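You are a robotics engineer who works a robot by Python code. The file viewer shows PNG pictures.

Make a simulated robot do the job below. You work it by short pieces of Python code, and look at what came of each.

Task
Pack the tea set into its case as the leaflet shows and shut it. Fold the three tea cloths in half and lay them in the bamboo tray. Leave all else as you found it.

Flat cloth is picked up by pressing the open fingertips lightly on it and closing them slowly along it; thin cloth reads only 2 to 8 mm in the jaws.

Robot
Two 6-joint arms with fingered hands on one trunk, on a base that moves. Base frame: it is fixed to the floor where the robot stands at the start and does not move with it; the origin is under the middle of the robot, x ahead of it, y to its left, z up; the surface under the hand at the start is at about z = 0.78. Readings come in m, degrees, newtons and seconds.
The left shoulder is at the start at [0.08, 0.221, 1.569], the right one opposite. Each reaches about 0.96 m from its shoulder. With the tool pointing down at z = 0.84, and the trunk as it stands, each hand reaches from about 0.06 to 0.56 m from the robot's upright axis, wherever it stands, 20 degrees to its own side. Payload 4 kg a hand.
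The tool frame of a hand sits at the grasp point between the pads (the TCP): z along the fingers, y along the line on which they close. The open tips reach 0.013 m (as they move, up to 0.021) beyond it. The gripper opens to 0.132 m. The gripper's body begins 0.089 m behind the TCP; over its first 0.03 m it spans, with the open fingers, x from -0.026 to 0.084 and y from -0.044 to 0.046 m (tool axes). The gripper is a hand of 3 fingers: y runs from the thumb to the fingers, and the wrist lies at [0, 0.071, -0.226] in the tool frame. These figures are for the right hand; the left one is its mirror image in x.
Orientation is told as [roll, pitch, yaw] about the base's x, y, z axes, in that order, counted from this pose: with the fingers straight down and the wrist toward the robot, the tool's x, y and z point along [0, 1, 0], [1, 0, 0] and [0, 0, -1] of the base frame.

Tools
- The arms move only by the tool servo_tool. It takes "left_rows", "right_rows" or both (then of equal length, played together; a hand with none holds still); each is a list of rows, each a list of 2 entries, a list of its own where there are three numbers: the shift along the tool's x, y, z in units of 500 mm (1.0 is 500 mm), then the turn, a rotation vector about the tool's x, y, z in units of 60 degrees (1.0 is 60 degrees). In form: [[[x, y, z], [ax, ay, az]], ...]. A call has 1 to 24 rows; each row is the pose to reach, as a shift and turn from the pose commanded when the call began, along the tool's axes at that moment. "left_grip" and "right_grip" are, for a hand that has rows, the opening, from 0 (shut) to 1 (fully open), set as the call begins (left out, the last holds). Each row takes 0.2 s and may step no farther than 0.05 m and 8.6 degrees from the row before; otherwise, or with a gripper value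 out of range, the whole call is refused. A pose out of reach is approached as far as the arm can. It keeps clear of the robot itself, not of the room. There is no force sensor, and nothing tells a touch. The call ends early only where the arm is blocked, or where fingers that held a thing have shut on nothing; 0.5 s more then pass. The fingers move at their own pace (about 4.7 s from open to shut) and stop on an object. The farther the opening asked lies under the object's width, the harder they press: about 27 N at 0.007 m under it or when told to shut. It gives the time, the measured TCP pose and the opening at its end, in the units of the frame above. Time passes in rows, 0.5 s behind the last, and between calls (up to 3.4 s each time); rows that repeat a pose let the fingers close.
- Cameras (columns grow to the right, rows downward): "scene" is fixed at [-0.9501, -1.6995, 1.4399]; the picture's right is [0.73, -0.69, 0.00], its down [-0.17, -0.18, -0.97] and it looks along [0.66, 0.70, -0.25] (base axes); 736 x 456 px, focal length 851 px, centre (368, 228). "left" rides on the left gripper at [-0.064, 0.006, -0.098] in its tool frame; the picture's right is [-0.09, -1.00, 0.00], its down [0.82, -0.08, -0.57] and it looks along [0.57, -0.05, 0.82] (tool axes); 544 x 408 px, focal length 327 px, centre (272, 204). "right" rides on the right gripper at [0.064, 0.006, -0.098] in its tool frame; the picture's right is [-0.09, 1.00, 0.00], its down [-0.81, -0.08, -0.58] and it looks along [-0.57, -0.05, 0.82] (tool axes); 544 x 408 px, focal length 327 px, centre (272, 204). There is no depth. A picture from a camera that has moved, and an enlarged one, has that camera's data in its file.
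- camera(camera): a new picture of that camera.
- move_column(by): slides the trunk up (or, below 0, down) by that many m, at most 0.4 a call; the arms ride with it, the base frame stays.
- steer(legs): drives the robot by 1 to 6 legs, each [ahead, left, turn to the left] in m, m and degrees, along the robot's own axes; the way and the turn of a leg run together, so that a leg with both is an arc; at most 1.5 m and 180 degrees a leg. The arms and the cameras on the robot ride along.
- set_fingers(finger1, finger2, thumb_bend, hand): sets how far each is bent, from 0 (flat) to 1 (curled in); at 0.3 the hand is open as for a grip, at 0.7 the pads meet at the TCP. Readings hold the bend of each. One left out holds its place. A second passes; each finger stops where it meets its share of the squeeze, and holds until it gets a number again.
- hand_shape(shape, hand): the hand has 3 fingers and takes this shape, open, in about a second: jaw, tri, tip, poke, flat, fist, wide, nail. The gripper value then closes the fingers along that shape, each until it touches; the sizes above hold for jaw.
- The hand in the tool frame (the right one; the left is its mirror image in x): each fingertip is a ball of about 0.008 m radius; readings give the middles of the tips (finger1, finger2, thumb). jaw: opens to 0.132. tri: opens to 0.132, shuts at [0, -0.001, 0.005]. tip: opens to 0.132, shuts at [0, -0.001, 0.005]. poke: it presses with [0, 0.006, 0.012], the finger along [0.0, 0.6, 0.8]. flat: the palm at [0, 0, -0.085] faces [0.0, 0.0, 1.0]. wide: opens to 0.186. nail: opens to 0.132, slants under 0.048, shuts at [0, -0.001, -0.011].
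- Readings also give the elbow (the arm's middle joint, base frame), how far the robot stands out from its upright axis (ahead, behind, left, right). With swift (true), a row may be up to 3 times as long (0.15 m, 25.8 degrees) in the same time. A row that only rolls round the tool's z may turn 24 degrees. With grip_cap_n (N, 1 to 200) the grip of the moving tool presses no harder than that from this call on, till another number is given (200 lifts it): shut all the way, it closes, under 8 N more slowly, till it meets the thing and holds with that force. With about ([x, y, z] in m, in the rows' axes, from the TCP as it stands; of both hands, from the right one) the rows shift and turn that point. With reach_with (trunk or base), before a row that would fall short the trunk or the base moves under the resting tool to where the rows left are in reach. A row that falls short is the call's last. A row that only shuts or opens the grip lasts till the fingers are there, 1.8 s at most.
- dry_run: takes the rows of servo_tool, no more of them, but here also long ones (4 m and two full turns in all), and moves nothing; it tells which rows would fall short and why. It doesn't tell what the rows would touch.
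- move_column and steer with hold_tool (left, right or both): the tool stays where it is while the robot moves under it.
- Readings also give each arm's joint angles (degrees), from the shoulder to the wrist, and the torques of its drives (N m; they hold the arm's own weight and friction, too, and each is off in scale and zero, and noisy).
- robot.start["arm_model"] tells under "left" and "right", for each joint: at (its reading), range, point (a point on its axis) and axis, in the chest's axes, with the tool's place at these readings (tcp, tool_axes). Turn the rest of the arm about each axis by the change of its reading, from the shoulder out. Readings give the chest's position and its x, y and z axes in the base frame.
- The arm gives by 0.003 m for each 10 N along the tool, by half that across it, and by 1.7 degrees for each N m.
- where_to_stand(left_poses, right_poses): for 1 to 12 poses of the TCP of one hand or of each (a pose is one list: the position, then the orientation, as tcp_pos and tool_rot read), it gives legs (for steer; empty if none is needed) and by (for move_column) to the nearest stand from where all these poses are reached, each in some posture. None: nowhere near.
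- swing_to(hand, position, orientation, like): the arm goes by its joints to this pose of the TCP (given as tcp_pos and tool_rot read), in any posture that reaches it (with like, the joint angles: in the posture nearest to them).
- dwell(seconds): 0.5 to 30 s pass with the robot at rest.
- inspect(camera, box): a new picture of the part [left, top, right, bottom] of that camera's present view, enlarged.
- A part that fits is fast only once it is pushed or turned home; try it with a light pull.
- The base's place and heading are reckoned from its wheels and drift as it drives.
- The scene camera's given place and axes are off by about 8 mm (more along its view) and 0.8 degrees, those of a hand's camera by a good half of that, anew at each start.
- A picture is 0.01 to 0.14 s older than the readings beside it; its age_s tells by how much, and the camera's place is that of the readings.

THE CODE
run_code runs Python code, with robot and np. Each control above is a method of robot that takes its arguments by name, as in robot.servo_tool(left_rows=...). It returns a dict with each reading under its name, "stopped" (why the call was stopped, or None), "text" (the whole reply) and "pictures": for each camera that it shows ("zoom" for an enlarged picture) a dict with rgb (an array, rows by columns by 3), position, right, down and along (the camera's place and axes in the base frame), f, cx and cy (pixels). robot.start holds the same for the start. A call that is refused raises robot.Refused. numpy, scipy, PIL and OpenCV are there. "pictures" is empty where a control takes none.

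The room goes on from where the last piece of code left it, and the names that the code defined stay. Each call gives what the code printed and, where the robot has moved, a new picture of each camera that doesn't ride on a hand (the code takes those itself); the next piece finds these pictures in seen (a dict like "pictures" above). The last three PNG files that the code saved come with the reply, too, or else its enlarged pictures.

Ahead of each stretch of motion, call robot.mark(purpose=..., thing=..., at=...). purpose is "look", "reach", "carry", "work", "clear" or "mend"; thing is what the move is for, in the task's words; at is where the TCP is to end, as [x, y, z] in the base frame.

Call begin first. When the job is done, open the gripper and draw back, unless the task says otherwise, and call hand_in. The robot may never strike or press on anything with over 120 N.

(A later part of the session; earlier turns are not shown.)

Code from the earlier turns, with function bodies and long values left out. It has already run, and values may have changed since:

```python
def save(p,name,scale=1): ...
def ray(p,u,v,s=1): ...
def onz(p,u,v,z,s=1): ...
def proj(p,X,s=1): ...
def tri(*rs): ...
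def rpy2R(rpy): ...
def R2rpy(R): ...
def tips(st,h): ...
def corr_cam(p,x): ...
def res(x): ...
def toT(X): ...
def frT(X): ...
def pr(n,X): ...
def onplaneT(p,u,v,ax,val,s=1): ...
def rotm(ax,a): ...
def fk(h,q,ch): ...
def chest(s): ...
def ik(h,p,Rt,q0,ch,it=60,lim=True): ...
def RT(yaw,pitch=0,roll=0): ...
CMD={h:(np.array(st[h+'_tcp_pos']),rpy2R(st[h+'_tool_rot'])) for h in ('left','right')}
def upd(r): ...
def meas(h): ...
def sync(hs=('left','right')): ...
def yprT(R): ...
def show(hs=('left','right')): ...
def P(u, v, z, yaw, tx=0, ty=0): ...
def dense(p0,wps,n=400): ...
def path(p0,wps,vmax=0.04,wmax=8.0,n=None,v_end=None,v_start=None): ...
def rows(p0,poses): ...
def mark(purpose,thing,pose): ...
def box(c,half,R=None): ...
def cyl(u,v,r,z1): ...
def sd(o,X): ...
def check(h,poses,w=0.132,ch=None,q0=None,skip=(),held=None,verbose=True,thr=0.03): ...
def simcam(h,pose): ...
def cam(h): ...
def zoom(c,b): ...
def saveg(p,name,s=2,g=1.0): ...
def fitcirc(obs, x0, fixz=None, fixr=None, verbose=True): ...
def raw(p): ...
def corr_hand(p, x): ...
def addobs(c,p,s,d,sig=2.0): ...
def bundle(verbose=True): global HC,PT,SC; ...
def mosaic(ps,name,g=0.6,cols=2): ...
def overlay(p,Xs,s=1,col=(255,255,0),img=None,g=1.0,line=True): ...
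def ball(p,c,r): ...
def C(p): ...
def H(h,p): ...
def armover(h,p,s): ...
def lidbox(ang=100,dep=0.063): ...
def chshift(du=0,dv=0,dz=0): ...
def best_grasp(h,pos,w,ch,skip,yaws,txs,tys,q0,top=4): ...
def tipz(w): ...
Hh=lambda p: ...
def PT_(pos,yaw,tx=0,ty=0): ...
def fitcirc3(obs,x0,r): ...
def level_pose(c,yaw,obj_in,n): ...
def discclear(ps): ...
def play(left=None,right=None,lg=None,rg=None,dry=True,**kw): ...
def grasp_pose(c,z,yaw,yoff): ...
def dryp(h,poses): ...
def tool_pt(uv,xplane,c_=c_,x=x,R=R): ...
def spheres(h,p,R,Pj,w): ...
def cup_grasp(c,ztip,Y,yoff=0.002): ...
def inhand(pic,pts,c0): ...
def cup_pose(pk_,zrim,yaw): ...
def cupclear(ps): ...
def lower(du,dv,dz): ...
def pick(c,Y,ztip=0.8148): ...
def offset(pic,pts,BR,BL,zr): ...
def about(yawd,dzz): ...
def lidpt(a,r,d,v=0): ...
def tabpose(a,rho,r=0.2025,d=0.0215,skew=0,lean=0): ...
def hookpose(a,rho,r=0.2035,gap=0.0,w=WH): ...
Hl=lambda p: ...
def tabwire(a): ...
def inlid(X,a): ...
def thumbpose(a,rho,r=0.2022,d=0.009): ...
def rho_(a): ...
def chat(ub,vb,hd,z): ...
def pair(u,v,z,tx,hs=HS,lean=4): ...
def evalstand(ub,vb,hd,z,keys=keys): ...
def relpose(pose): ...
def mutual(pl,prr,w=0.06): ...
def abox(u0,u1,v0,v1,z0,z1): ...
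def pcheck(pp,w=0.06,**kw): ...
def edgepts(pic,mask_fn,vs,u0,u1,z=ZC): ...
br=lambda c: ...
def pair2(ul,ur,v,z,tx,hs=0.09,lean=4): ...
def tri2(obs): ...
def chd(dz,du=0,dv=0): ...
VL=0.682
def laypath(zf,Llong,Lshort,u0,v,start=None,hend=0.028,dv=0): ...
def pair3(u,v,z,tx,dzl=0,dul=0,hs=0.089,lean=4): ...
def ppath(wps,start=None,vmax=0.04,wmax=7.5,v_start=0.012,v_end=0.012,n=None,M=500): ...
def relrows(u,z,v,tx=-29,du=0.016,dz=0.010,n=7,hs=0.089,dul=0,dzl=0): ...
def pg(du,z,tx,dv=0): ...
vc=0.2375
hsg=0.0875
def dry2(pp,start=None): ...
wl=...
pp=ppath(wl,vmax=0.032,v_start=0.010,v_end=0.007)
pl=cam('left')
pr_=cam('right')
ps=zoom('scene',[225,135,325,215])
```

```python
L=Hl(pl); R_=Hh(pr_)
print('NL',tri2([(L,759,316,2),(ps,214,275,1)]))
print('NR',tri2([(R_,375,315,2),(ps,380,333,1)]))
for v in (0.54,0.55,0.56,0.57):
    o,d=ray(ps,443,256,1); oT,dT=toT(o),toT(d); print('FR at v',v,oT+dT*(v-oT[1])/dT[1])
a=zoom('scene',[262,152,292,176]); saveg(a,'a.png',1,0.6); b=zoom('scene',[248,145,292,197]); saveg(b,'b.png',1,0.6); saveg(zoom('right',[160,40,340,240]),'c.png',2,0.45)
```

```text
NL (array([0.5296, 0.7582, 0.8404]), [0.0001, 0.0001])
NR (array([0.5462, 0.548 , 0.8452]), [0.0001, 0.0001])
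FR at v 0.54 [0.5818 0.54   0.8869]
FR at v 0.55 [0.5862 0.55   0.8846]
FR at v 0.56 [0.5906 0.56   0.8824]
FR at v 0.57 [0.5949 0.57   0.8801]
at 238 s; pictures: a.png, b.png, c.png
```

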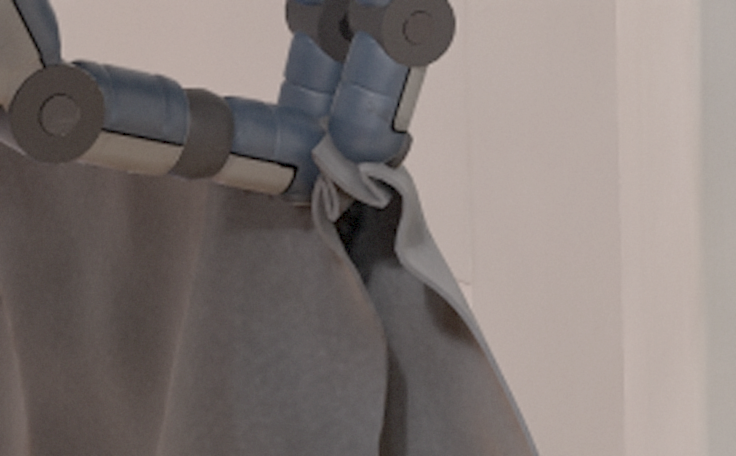

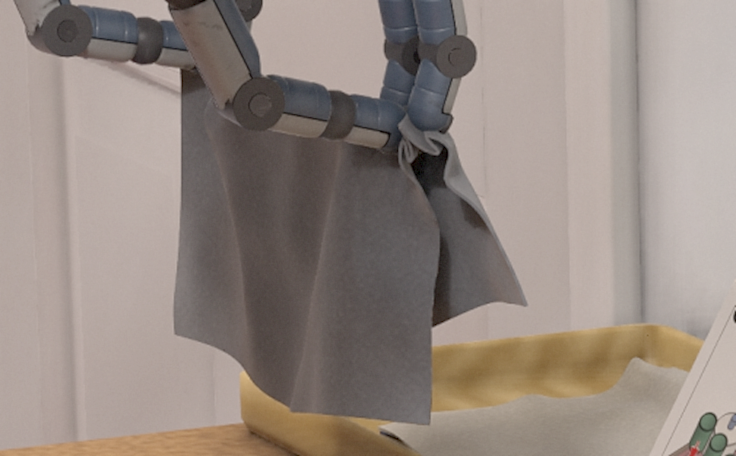

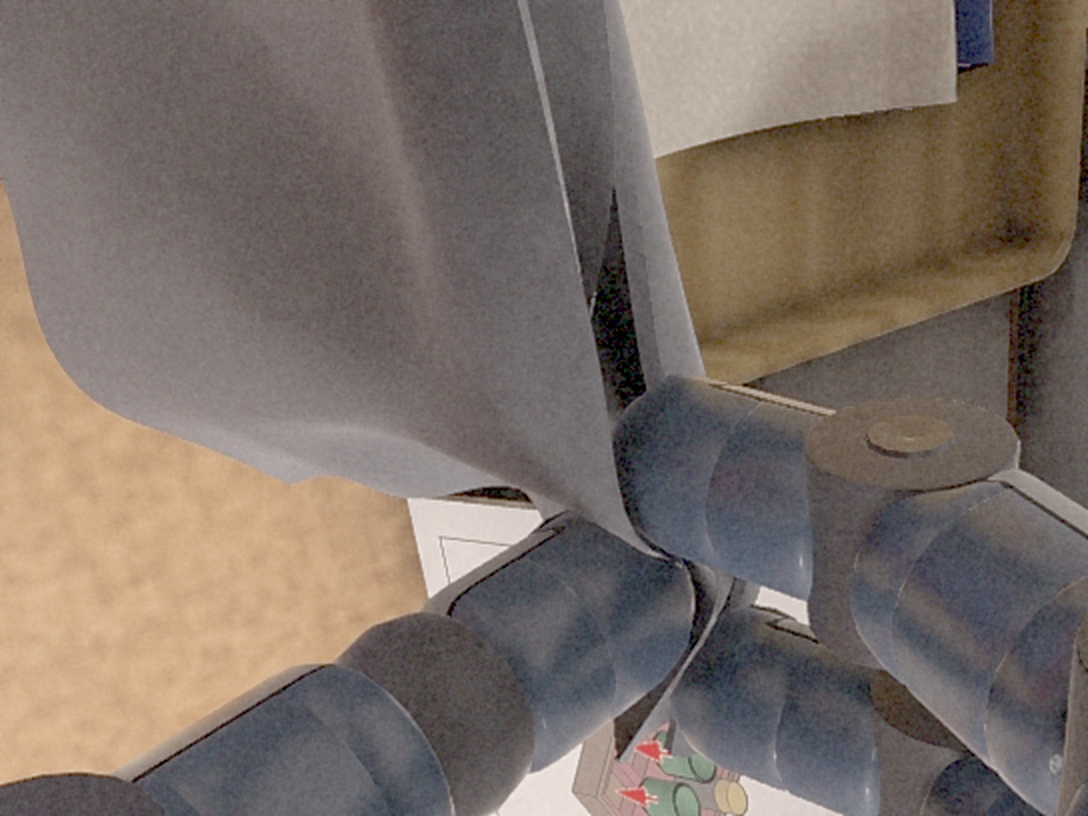

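```python
for a_,b_ in [(375,315),(270,272),(240,180),(213,90),(215,5)]: print('R edge',toT(onz(R_,a_,b_,0.846,2)))
for a_,b_ in [(759,316),(768,200),(800,110),(850,10)]: print('L edge',toT(onz(L,a_,b_,0.844,2)))
print('cream fold L',toT(onz(L,362,226,0.806,2)),'R',toT(onz(R_,702,130,0.806,2)))
VG=0.682
wl=[pair3(0.62,0.678,0.958,-34,0.002,hs=hsg),pair3(0.72,VG,0.955,-36,0.002,hs=hsg),pair3(0.755,VG,0.942,-37,0.002,hs=hsg)]
p1=ppath(wl,vmax=0.028,v_start=0.008,v_end=0.007); e1={h:p1[h][-1] for h in p1}
p2=ppath([pair3(0.7555,VG,0.926,-37,0.002,hs=hsg),pair3(0.742,VG,0.909,-35.5,0.002,hs=hsg),pair3(0.712,VG,0.892,-33,0.002,hs=hsg)],start=e1,vmax=0.009,v_start=0.006,v_end=0.007)
pp={h:p1[h]+p2[h] for h in p1}
e2={h:p2[h][-1] for h in p1}
p3=ppath([pair3(0.680,VG,0.86,-29,0.0,-0.004,hs=hsg),pair3(0.648,VG,0.826,-25,0,-0.008,hs=hsg)],start=e2,vmax=0.011,v_start=0.007,v_end=0.005)
pcheck({h:pp[h]+p3[h] for h in pp},0.012); print(dry2({h:pp[h]+p3[h] for h in pp}))
```

```text
R edge [0.5459 0.5483 0.846 ]
R edge [0.5188 0.5712 0.846 ]
R edge [0.5192 0.5975 0.846 ]
R edge [0.5201 0.6198 0.846 ]
R edge [0.5271 0.6379 0.846 ]
L edge [0.5288 0.7569 0.844 ]
L edge [0.5361 0.7231 0.844 ]
L edge [0.5345 0.6989 0.844 ]
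L edge [0.5296 0.6755 0.844 ]
cream fold L [0.7445 0.7906 0.806 ] R [0.7365 0.5697 0.806 ]
left 29 rows, ik err 0.0002 qmin [  12.  -21.    0.   81.   -0. -109.  -17.] qmax [ 17.   8.   0. 121.   3. -97. -13.] qend [ 14.   0.   0.  81.  -0. -97. -15.] 
   {'wall': (0.0094, 'finger', 11), 'table': (0.0271, 'thumb', 28), 'tr_near': (0.0121, 'thumb', 28), 'tr_floor': (0.0211, 'thumb', 28)}
right 29 rows, ik err 0.0002 qmin [ -52.    0.    0.   53.    5. -102.   35.] qmax [-37.  26.   0. 101.  13. -83.  52.] qend [-41.  22.   0.  53.  13. -83.  37.] 
   {'wall': (0.0094, 'finger', 11), 'table': (0.0271, 'thumb', 28), 'tr_near': (0.015, 'thumb', 28), 'tr_floor': (0.0211, 'thumb', 28)}
arm to arm (0.014, 0, 'cam', 'cam')
every row is in reach
at 238 s; pictures: scene
```

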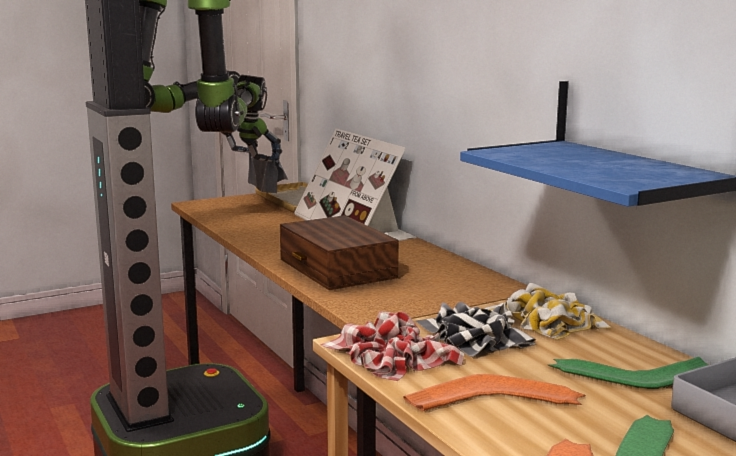

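```python
wl=[pair3(0.62,0.678,0.958,-34,0.002,hs=hsg),pair3(0.718,VG,0.955,-36,0.002,hs=hsg),pair3(0.750,VG,0.942,-37,0.002,hs=hsg)]
p1=ppath(wl,vmax=0.028,v_start=0.008,v_end=0.006); e1={h:p1[h][-1] for h in p1}
p2=ppath([pair3(0.751,VG,0.924,-37,0.002,hs=hsg),pair3(0.739,VG,0.909,-35.5,0.002,hs=hsg),pair3(0.708,VG,0.892,-33,0.002,hs=hsg)],start=e1,vmax=0.009,v_start=0.006,v_end=0.007)
pp={h:p1[h]+p2[h] for h in p1}
mark('carry','grey tea cloth',pair3(0.645,VG,0.826,-25,0,-0.008,hs=hsg)['left'])
r=play(left=pp['left'],right=pp['right'])
show()
pl=cam('left'); pr_=cam('right'); ps=zoom('scene',[255,155,330,210])
saveg(pl,'l40.png',2,0.7); saveg(pr_,'r74.png',2,0.6); saveg(ps,'s74.png',1,0.7)
```

```text
left T [0.7064 0.7682 0.8941] ypr [  1.4 -33.   -4.7] w 0.005 q [13.4, 3.0, 0.0, 88.6, 2.1, -99.1, -14.3] cmd-meas mm [ 1.6  1.3 -0.1]
right T [0.7076 0.5956 0.8924] ypr [ -1.5 -33.    4.4] w 0.0007 q [-40.0, 21.7, 0.0, 63.1, 7.2, -87.8, 38.2] cmd-meas mm [ 0.4 -1.1 -0.4]
t 242.5 stopped None chest [0.2896, 0.4138, 1.5239]
at 243 s; pictures: scene, l40.png, r74.png, s74.png
```

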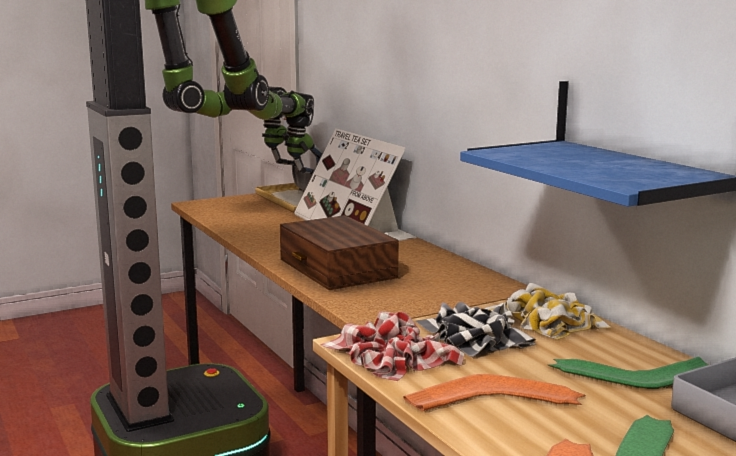

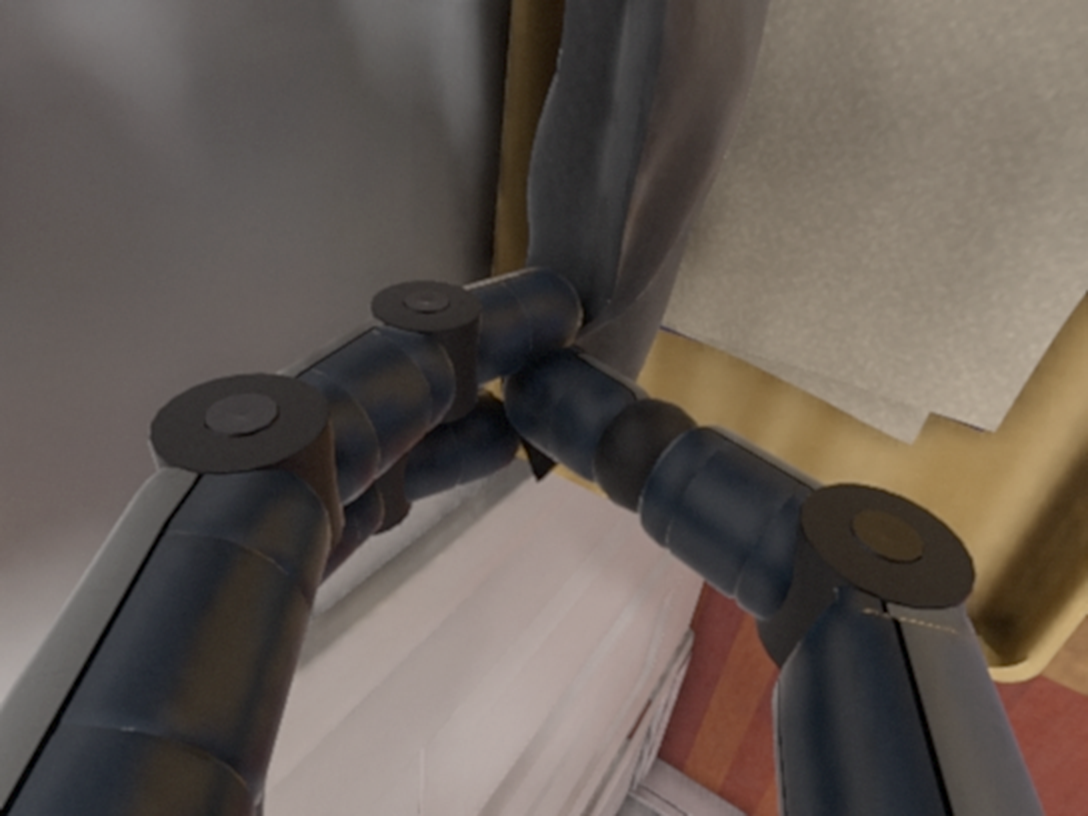

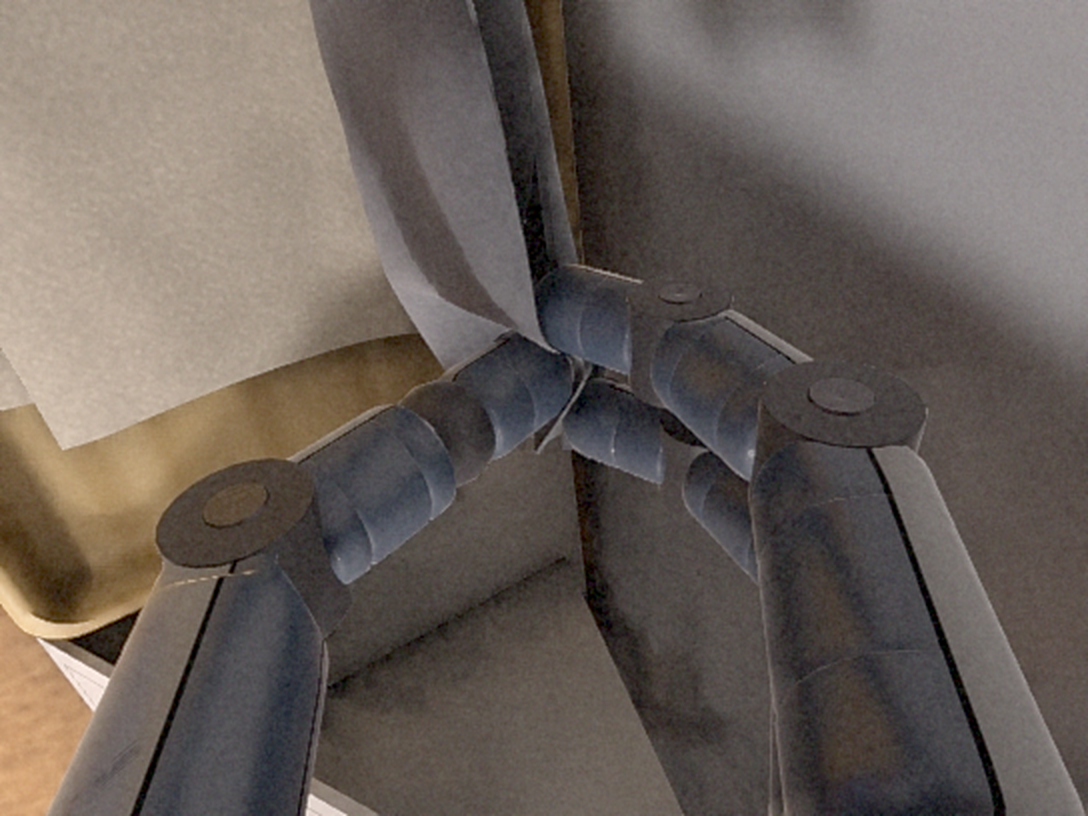

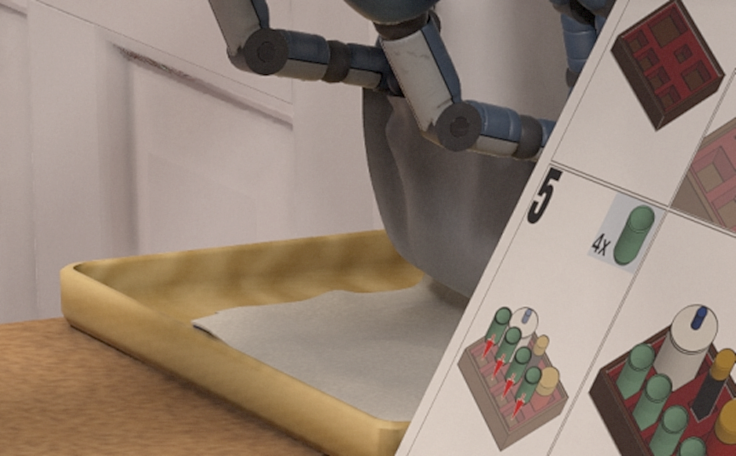

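```python
L=Hl(pl); R_=Hh(pr_)
print('cream L corners',toT(onz(L,910,442,0.791,2)),toT(onz(L,995,432,0.789,2)),'R top',toT(onz(R_,64,450,0.791,2)))
p3=ppath([pair3(0.676,VG,0.860,-29,0.0,-0.002,hs=hsg),pair3(0.645,VG,0.827,-25,-0.001,-0.005,hs=hsg)],vmax=0.011,v_start=0.006,v_end=0.005)
pcheck(p3,0.012)
r=play(left=p3['left'],right=p3['right'])
show()
pl=cam('left'); pr_=cam('right'); ps=zoom('scene',[255,160,325,210])
saveg(pl,'l41.png',2,0.7); saveg(pr_,'r75.png',2,0.6); saveg(ps,'s75.png',1,0.7)
```

```text
cream L corners [0.643  0.8023 0.791 ] [0.626  0.7922 0.789 ] R top [0.6191 0.5695 0.791 ]
left 10 rows, ik err 0.0001 qmin [ 13.  -0.   0.  82.  -0. -99. -15.] qmax [ 14.   3.   0.  87.   2. -97. -14.] qend [ 14.  -0.   0.  82.  -0. -97. -15.] 
   {'table': (0.0271, 'thumb', 9), 'tr_near': (0.0121, 'thumb', 9), 'tr_floor': (0.0211, 'thumb', 9)}
right 10 rows, ik err 0.0001 qmin [-42.  21.   0.  54.   8. -87.  37.] qmax [-40.  22.   0.  62.  13. -84.  38.] qend [-42.  21.   0.  54.  13. -84.  38.] 
   {'table': (0.0281, 'thumb', 9), 'tr_near': (0.0146, 'thumb', 9), 'tr_floor': (0.0221, 'thumb', 9)}
arm to arm (0.015, 0, 'cam', 'cam')
left T [0.639  0.7681 0.8264] ypr [  1.2 -25.1  -4.5] w 0.005 q [14.6, -0.7, 0.0, 82.4, 0.0, -96.9, -15.6] cmd-meas mm [ 1.   1.4 -0.4]
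right T [0.6448 0.5955 0.8276] ypr [ -1.1 -24.9   4.2] w 0.0007 q [-42.3, 20.6, 0.0, 54.6, 12.7, -84.2, 38.5] cmd-meas mm [ 0.2 -1.  -0.6]
t 245.4 stopped None chest [0.2892, 0.4138, 1.5239]
at 245 s; pictures: scene, l41.png, r75.png, s75.png
```

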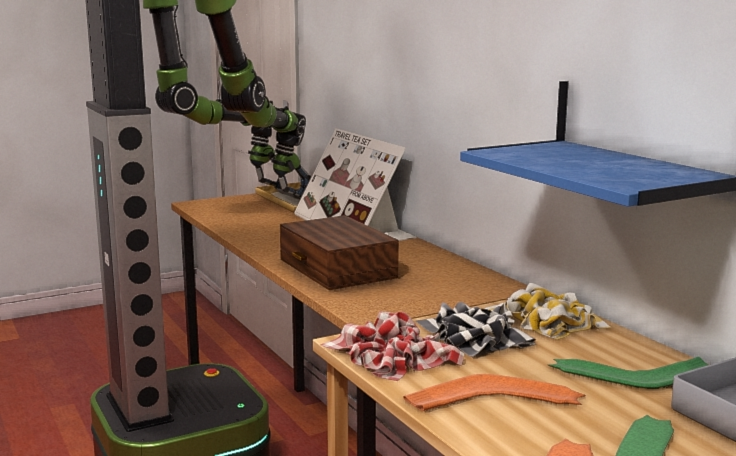

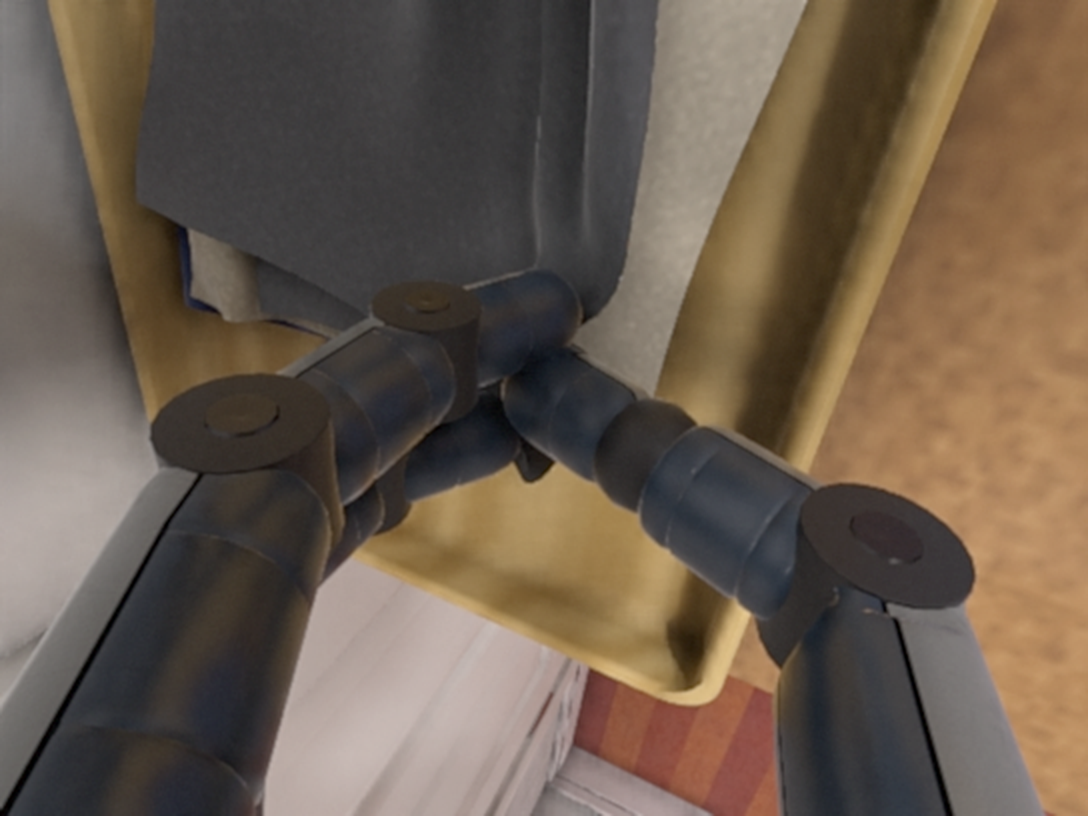

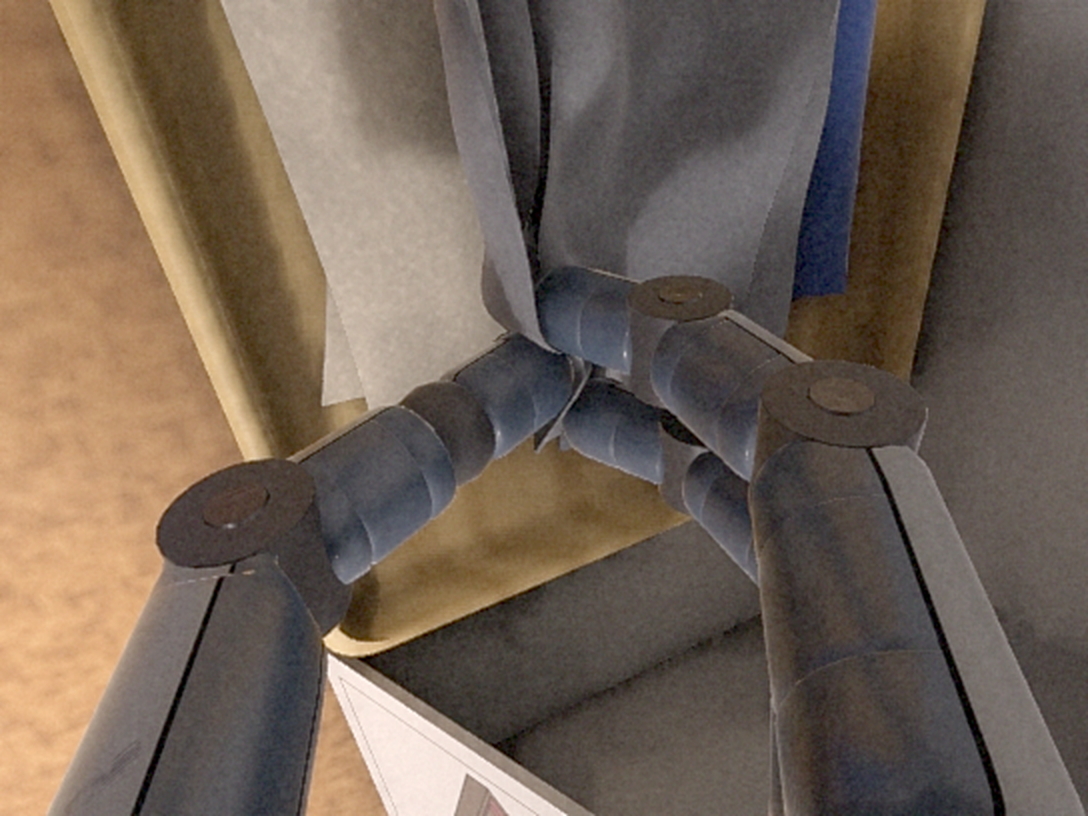

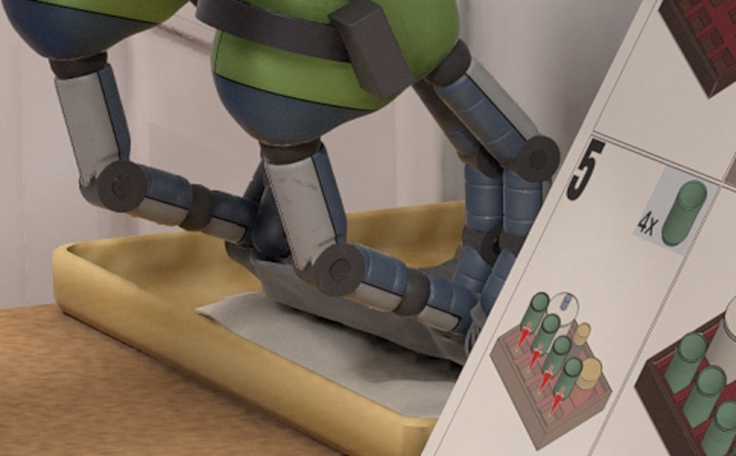

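```python
L=Hl(pl); R_=Hh(pr_)
for z in (0.806,0.812): print(z,'top L',toT(onz(L,137,202,z+0.002,2)),toT(onz(L,157,10,z+0.002,2)),'bottom L',toT(onz(L,257,315,z,2)))
for z in (0.803,0.81): print(z,'top R',toT(onz(R_,750,300,z+0.003,2)),toT(onz(R_,815,100,z+0.003,2)),'bottom R',toT(onz(R_,788,335,z,2)),toT(onz(R_,835,20,z,2)))
saveg(zoom('left',[50,0,330,210]),'a.png',2,0.5); saveg(zoom('right',[230,0,470,200]),'b.png',2,0.55)
```

```text
0.806 top L [0.7584 0.7626 0.808 ] [0.7399 0.7196 0.808 ] bottom L [0.7248 0.7843 0.806 ]
0.812 top L [0.7499 0.7597 0.814 ] [0.7324 0.7191 0.814 ] bottom L [0.7182 0.7803 0.812 ]
0.803 top R [0.7134 0.5869 0.806 ] [0.7286 0.6307 0.806 ] bottom R [0.73   0.5712 0.803 ] [0.7352 0.6456 0.803 ]
0.81 top R [0.7073 0.5908 0.813 ] [0.7217 0.632  0.813 ] bottom R [0.7231 0.5759 0.81  ] [0.728  0.6461 0.81  ]
at 245 s; pictures: a.png, b.png
```

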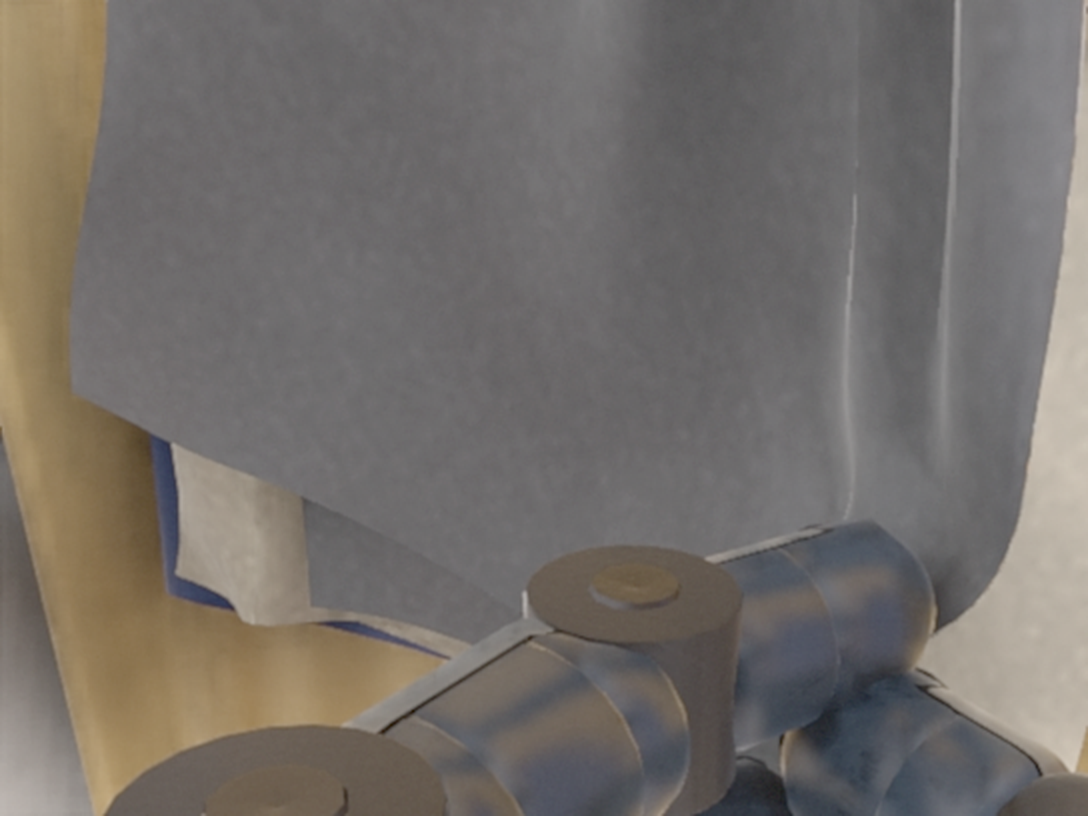

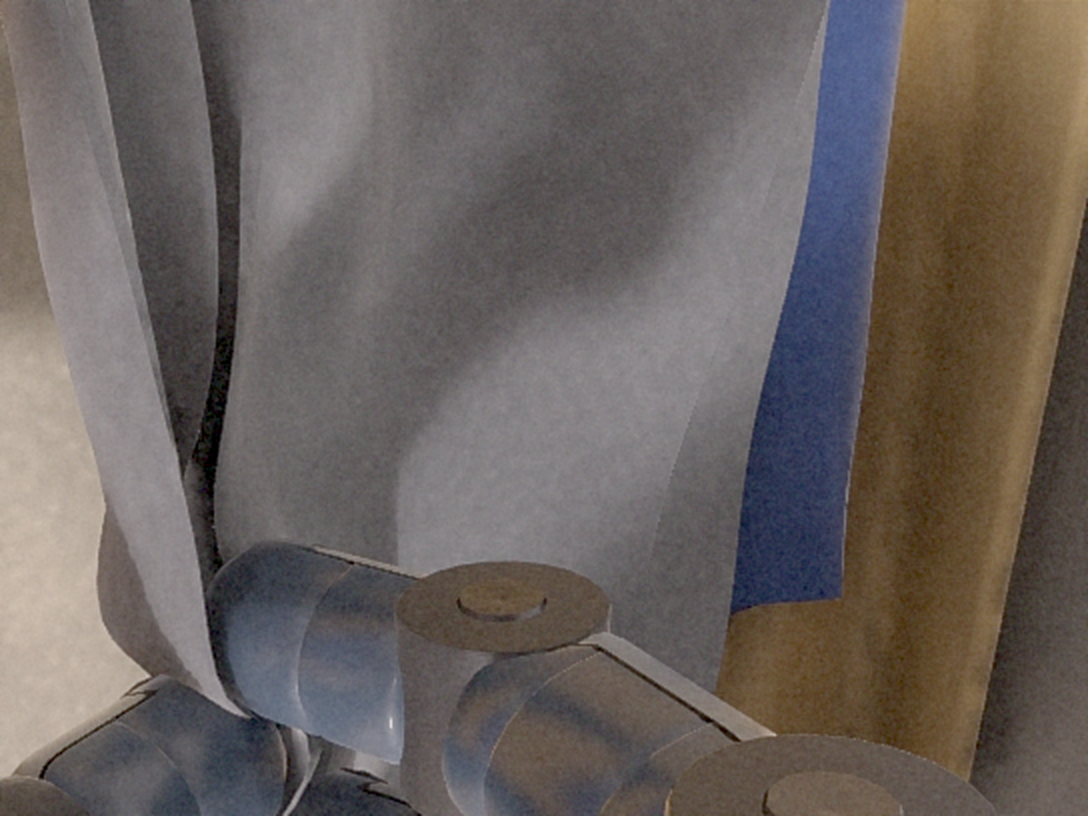

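```python
def lr(ul_,zl,ur_,zr,vr,tx,D=0.175):
    dv=np.sqrt(D**2-(ul_-ur_)**2-(zl-zr)**2)
    return dict(left=P(ul_,vr+dv,zl,0,tx,-4),right=P(ur_,vr,zr,0,tx,4))
up=[lr(0.676,0.865,0.671,0.853,0.596,-29),lr(0.706,0.903,0.693,0.875,0.599,-32),lr(0.726,0.948,0.708,0.890,0.602,-34)]
dn=[lr(0.727,0.934,0.705,0.883,0.601,-33.5),lr(0.723,0.916,0.699,0.874,0.598,-32.5),lr(0.707,0.890,0.690,0.860,0.596,-30),lr(0.681,0.860,0.678,0.844,0.595,-27),lr(0.652,0.830,0.665,0.827,0.5945,-23),lr(0.643,0.820,0.660,0.820,0.5945,-21)]
p1=ppath(up,vmax=0.016,v_start=0.006,v_end=0.004); e1={h:p1[h][-1] for h in p1}
p2=ppath(dn,start=e1,vmax=0.011,v_start=0.004,v_end=0.005)
pp={h:p1[h]+p2[h] for h in p1}
pcheck(pp,0.012); print(dry2(pp))
print([round(float(np.linalg.norm(a[0]-b[0])),4) for a,b in zip(pp['left'],pp['right'])])
```

```text
left 26 rows, ik err 0.0002 qmin [  12.    0.    0.   77.   -1. -106.  -15.] qmax [ 14.   6.   0.  94.   2. -97. -13.] qend [  13.    3.    0.   77.   -1. -100.  -15.] 
   {'table': (0.0218, 'thumb', 25), 'tr_near': (0.0097, 'thumb', 25), 'tr_floor': (0.0158, 'thumb', 25)}
right 26 rows, ik err 0.0001 qmin [-42.  21.   0.  43.   7. -86.  34.] qmax [-39.  27.   0.  61.  15. -83.  38.] qend [-39.  27.   0.  43.  15. -83.  34.] 
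   {'table': (0.0218, 'thumb', 25), 'tr_near': (0.0205, 'thumb', 25), 'tr_floor': (0.0158, 'thumb', 25)}
arm to arm (0.015, 0, 'cam', 'cam')
every row is in reach
[0.1751, 0.1751, 0.175, 0.175, 0.1749, 0.1749, 0.175, 0.1751, 0.1748, 0.1748, 0.175, 0.175, 0.175, 0.175, 0.175, 0.175, 0.175, 0.175, 0.175, 0.1751, 0.1749, 0.1748, 0.1748, 0.1749, 0.175, 0.175]
at 245 s; pictures: scene
```

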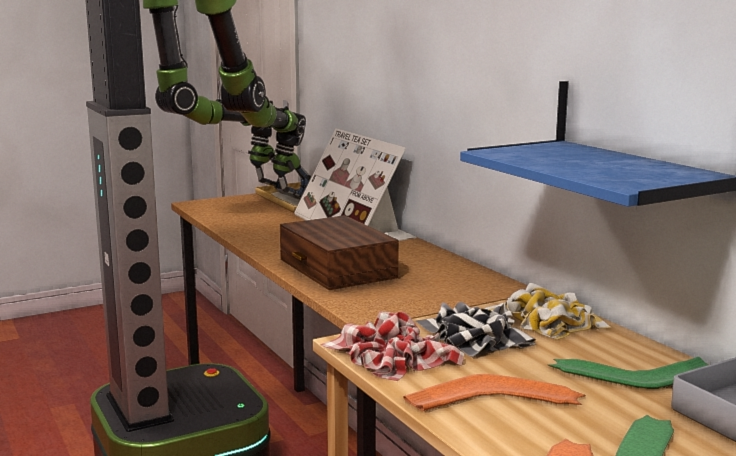

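```python
mark('mend','grey tea cloth',pp['left'][-1])
r=play(left=pp['left'],right=pp['right'])
show()
pl=cam('left'); pr_=cam('right'); ps=zoom('scene',[255,160,325,210])
saveg(pl,'l42.png',2,0.6); saveg(pr_,'r76.png',2,0.6); saveg(ps,'s76.png',1,0.7)
```

```text
left T [0.6417 0.7678 0.8202] ypr [  1.  -20.9  -4.3] w 0.005 q [13.8, 2.4, 0.0, 78.1, -0.9, -99.8, -14.7] cmd-meas mm [ 1.3  0.9 -0.2]
right T [0.6598 0.5959 0.8207] ypr [ -1.  -21.    4.3] w 0.0007 q [-39.9, 26.4, 0.0, 44.5, 14.9, -83.6, 35.1] cmd-meas mm [ 0.2 -1.4 -0.7]
t 251.7 stopped None chest [0.2897, 0.4138, 1.5239]
at 252 s; pictures: scene, l42.png, r76.png, s76.png
```

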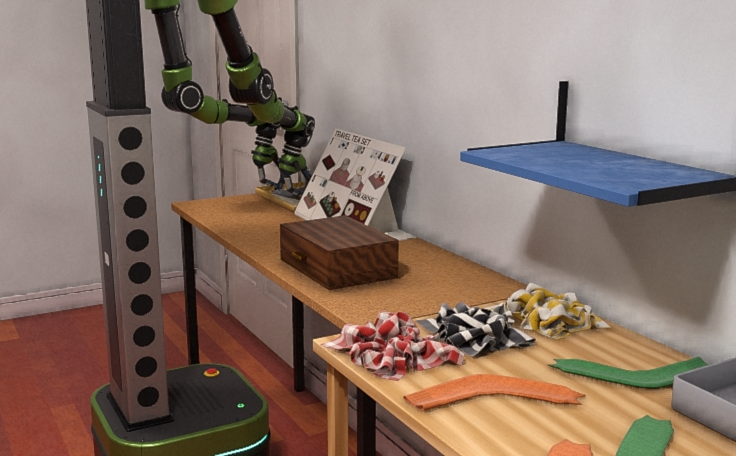

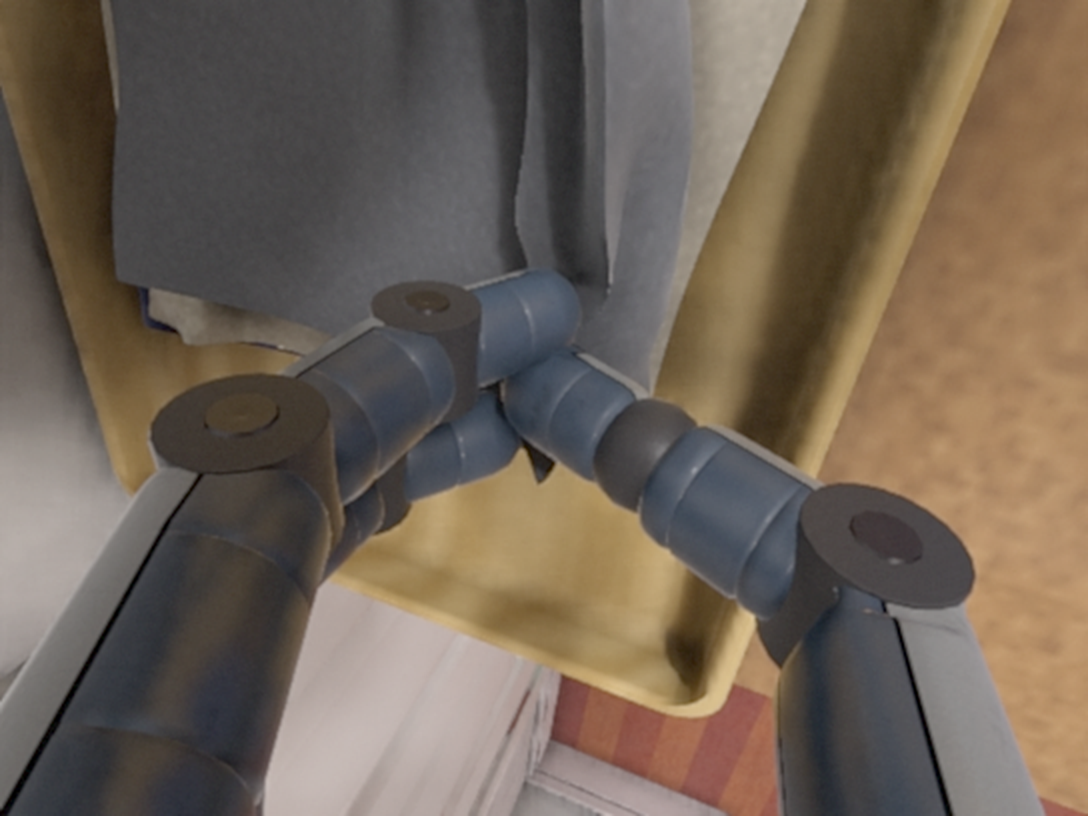

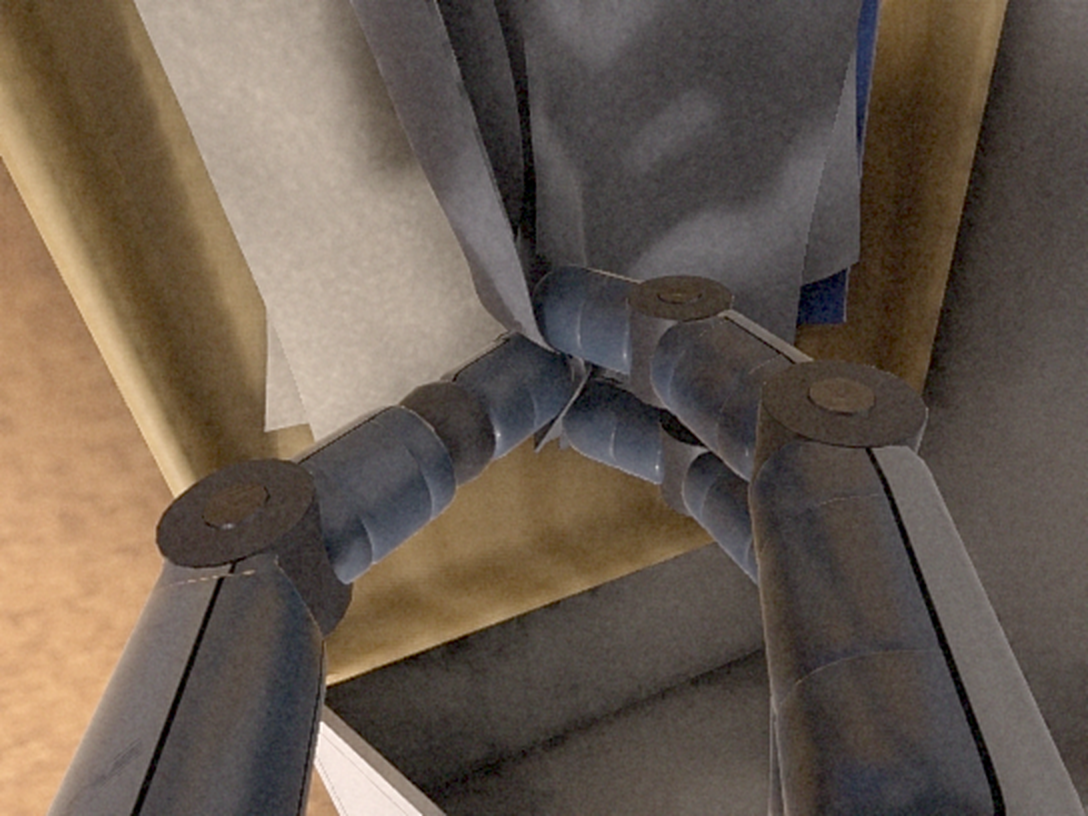

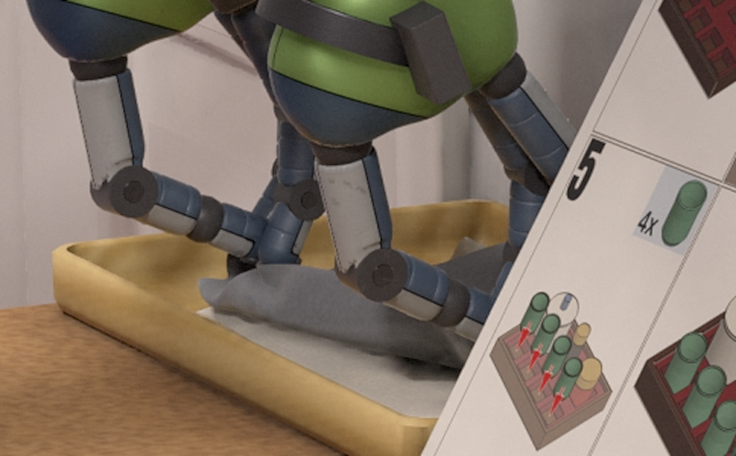

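```python
L=Hl(pl); R_=Hh(pr_)
for z in (0.806,0.812): print(z,'top L',toT(onz(L,118,280,z,2)),toT(onz(L,115,10,z,2)),toT(onz(L,330,335,z-0.006,2)))
for z in (0.803,0.81): print(z,'top R',toT(onz(R_,795,345,z,2)),toT(onz(R_,858,40,z,2)),'bottom R',toT(onz(R_,858,262,z,2)),toT(onz(R_,803,283,z,2)))
for z in (0.80,0.805): print('belly L',toT(onz(L,655,380,z,2)),toT(onz(L,690,200,z,2)),toT(onz(L,690,10,z,2)),'R',toT(onz(R_,355,10,z,2)),toT(onz(R_,470,275,z,2)))
for v in (0.78,0.79,0.80):
    o,d=ray(ps,200,285,1); oT,dT=toT(o),toT(d); print('belly at v',v,oT+dT*(v-oT[1])/dT[1])
saveg(zoom('left',[40,90,200,210]),'a.png',2,0.5); saveg(zoom('scene',[268,178,304,202]),'b.png',1,0.55); saveg(zoom('left',[220,0,400,250]),'c.png',2,0.55)
```

```text
0.806 top L [0.7558 0.7776 0.806 ] [0.7391 0.7192 0.806 ] [0.6994 0.7797 0.8   ]
0.812 top L [0.7478 0.7739 0.812 ] [0.732  0.7187 0.812 ] [0.6948 0.7761 0.806 ]
0.803 top R [0.7347 0.5762 0.803 ] [0.7431 0.6427 0.803 ] bottom R [0.7514 0.5941 0.803 ] [0.7353 0.5925 0.803 ]
0.81 top R [0.7285 0.5808 0.81  ] [0.7365 0.6434 0.81  ] bottom R [0.7442 0.5977 0.81  ] [0.7291 0.5961 0.81  ]
belly L [0.624  0.7692 0.8   ] [0.6249 0.7347 0.8   ] [0.631  0.7079 0.8   ] R [0.6453 0.658  0.8   ] [0.6561 0.6119 0.8   ]
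belly L [0.6235 0.7666 0.805 ] [0.6243 0.7336 0.805 ] [0.6302 0.708  0.805 ] R [0.6446 0.6578 0.805 ] [0.655  0.6137 0.805 ]
belly at v 0.78 [0.6235 0.78   0.7988]
belly at v 0.79 [0.6276 0.79   0.7964]
belly at v 0.8 [0.6317 0.8    0.794 ]
at 252 s; pictures: a.png, b.png, c.png
```

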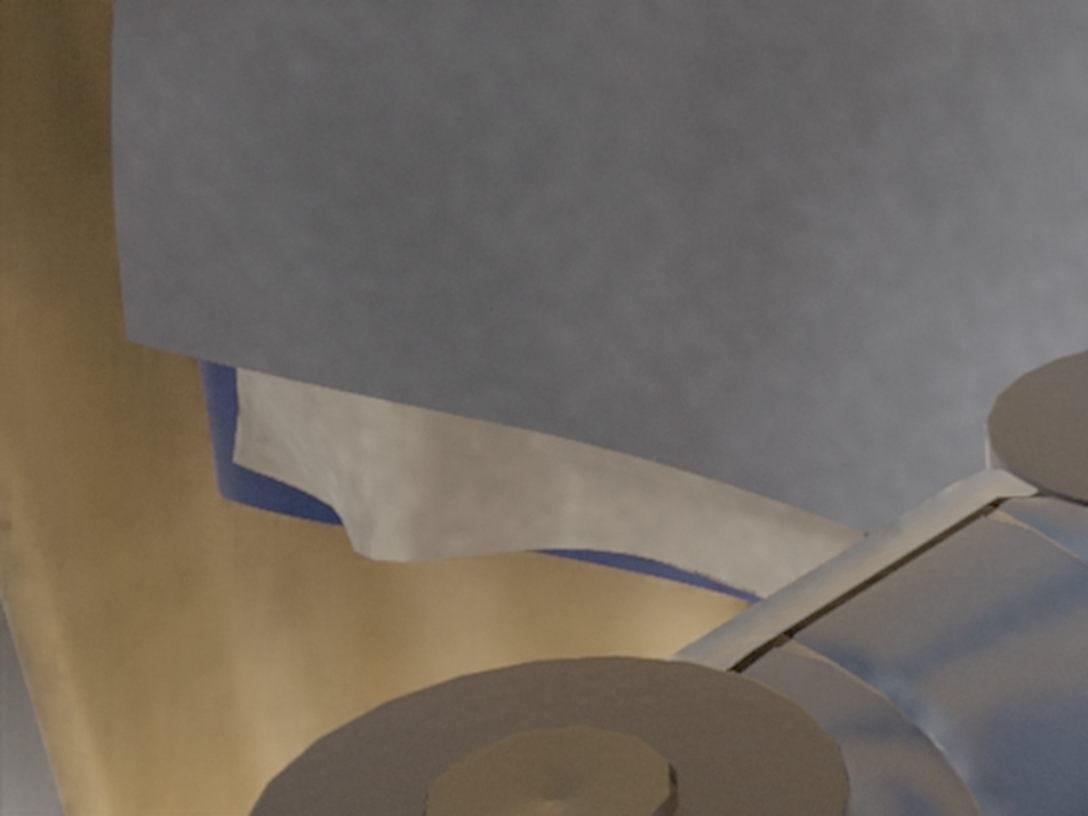

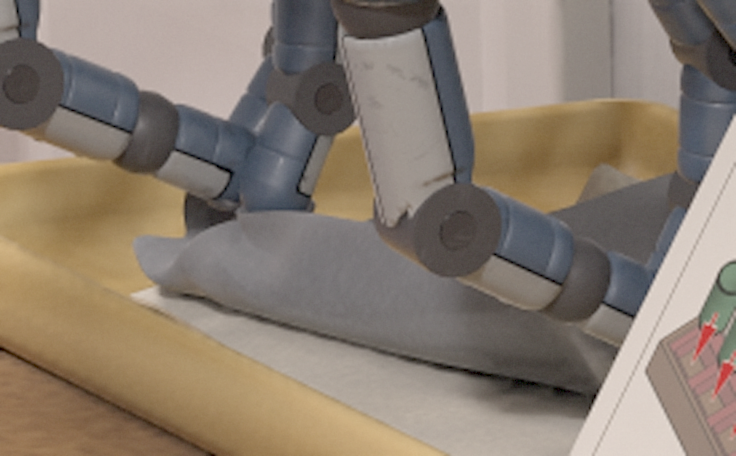

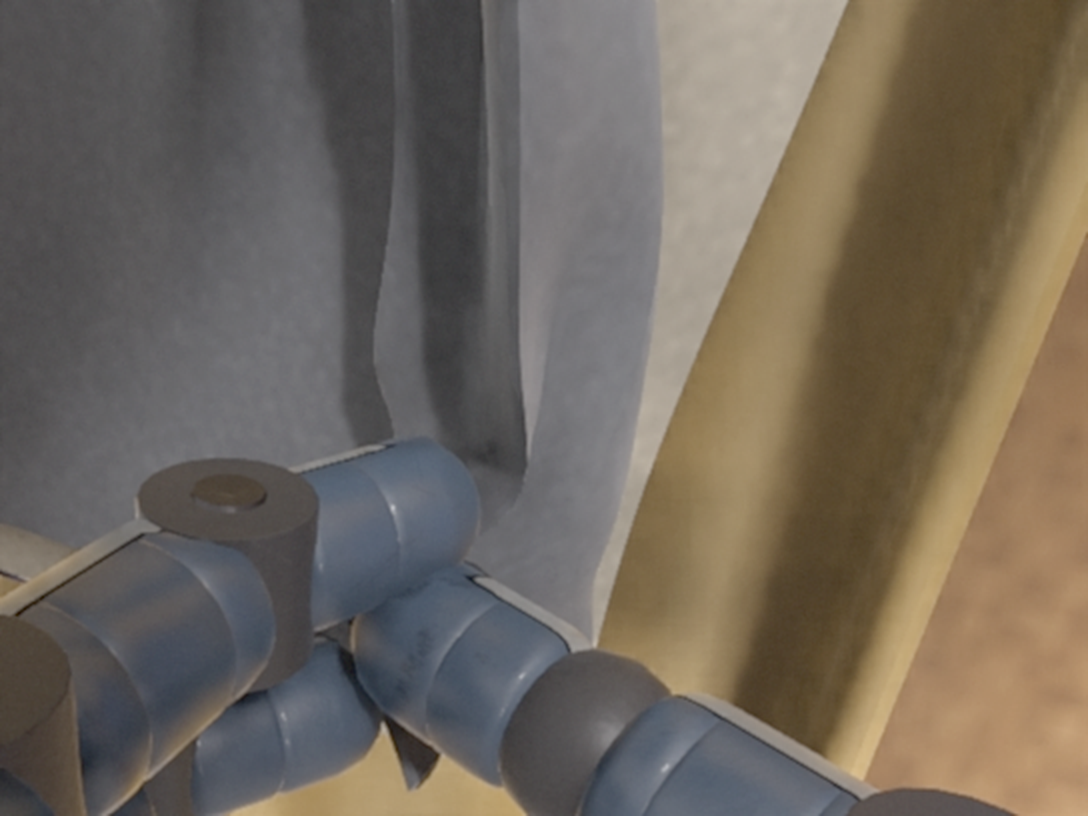

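```python
def mk(VR):
    a=[lr(0.655,0.86,0.665,0.86,0.5945,-28),lr(0.665,0.92,0.668,0.92,0.592,-33),lr(0.640,0.957,0.640,0.955,0.582,-34),lr(0.565,0.955,0.565,0.953,VR+0.02,-34),lr(0.538,0.925,0.538,0.923,VR,-32),lr(0.536,0.902,0.536,0.900,VR,-30)]
    b=[lr(0.531,0.892,0.530,0.889,VR,-29),lr(0.514,0.882,0.512,0.880,VR,-28),lr(0.499,0.872,0.497,0.872,VR,-27),lr(0.488,0.853,0.493,0.853,VR,-24),lr(0.468,0.830,0.482,0.830,VR,-19),lr(0.446,0.806,0.462,0.804,VR,-14)]
    p1=ppath(a,vmax=0.028,v_start=0.007,v_end=0.008); e1={h:p1[h][-1] for h in p1}
    p2=ppath(b,start=e1,vmax=0.011,v_start=0.008,v_end=0.005)
    return {h:p1[h]+p2[h] for h in p1}
for VR in (0.56,0.52):
    pp=mk(VR); pcheck(pp,0.012,thr=0.04); print(VR,dry2(pp))
```

```text
left 26 rows, ik err 0.0002 qmin [  13.  -25.    0.   80.   -3. -109.  -17.] qmax [ 17.   2.   0. 120.   2. -99. -14.] qend [  15.  -22.    0.   98.   -3. -102.  -16.] 
   {'table': (0.0093, 'thumb', 25), 'tr_near': (0.0197, 'thumb', 0), 'tr_floor': (0.026, 'thumb', 0)}
right 26 rows, ik err 0.0002 qmin [ -54.   -3.    0.   49.    7. -102.   36.] qmax [-40.  24.   0. 100.  22. -85.  53.] qend [-52.   1.   0.  77.  22. -92.  48.] 
   {'table': (0.0073, 'thumb', 25), 'tr_near': (0.0279, 'thumb', 0), 'tr_floor': (0.026, 'thumb', 0)}
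arm to arm (0.014, 5, 'cam', 'cam')
0.56 every row is in reach
left 26 rows, ik err 0.0002 qmin [   4.  -26.    0.   80.   -1. -109.  -15.] qmax [ 14.   2.   0. 121.   3. -99.  -5.] qend [   4.  -23.    0.   99.    2. -102.   -5.] 
   {'table': (0.0093, 'thumb', 25), 'tr_near': (0.0201, 'thumb', 0), 'tr_floor': (0.0264, 'thumb', 0)}
right 26 rows, ik err 0.0002 qmin [ -50.   -8.    0.   49.    7. -103.   36.] qmax [-40.  24.   0. 105.  21. -85.  49.] qend [-48.  -4.   0.  82.  21. -93.  45.] 
   {'table': (0.0073, 'thumb', 25), 'tr_near': (0.0283, 'thumb', 0), 'tr_floor': (0.0264, 'thumb', 0)}
arm to arm (0.014, 5, 'cam', 'cam')
0.52 every row is in reach
at 252 s; pictures: scene
```

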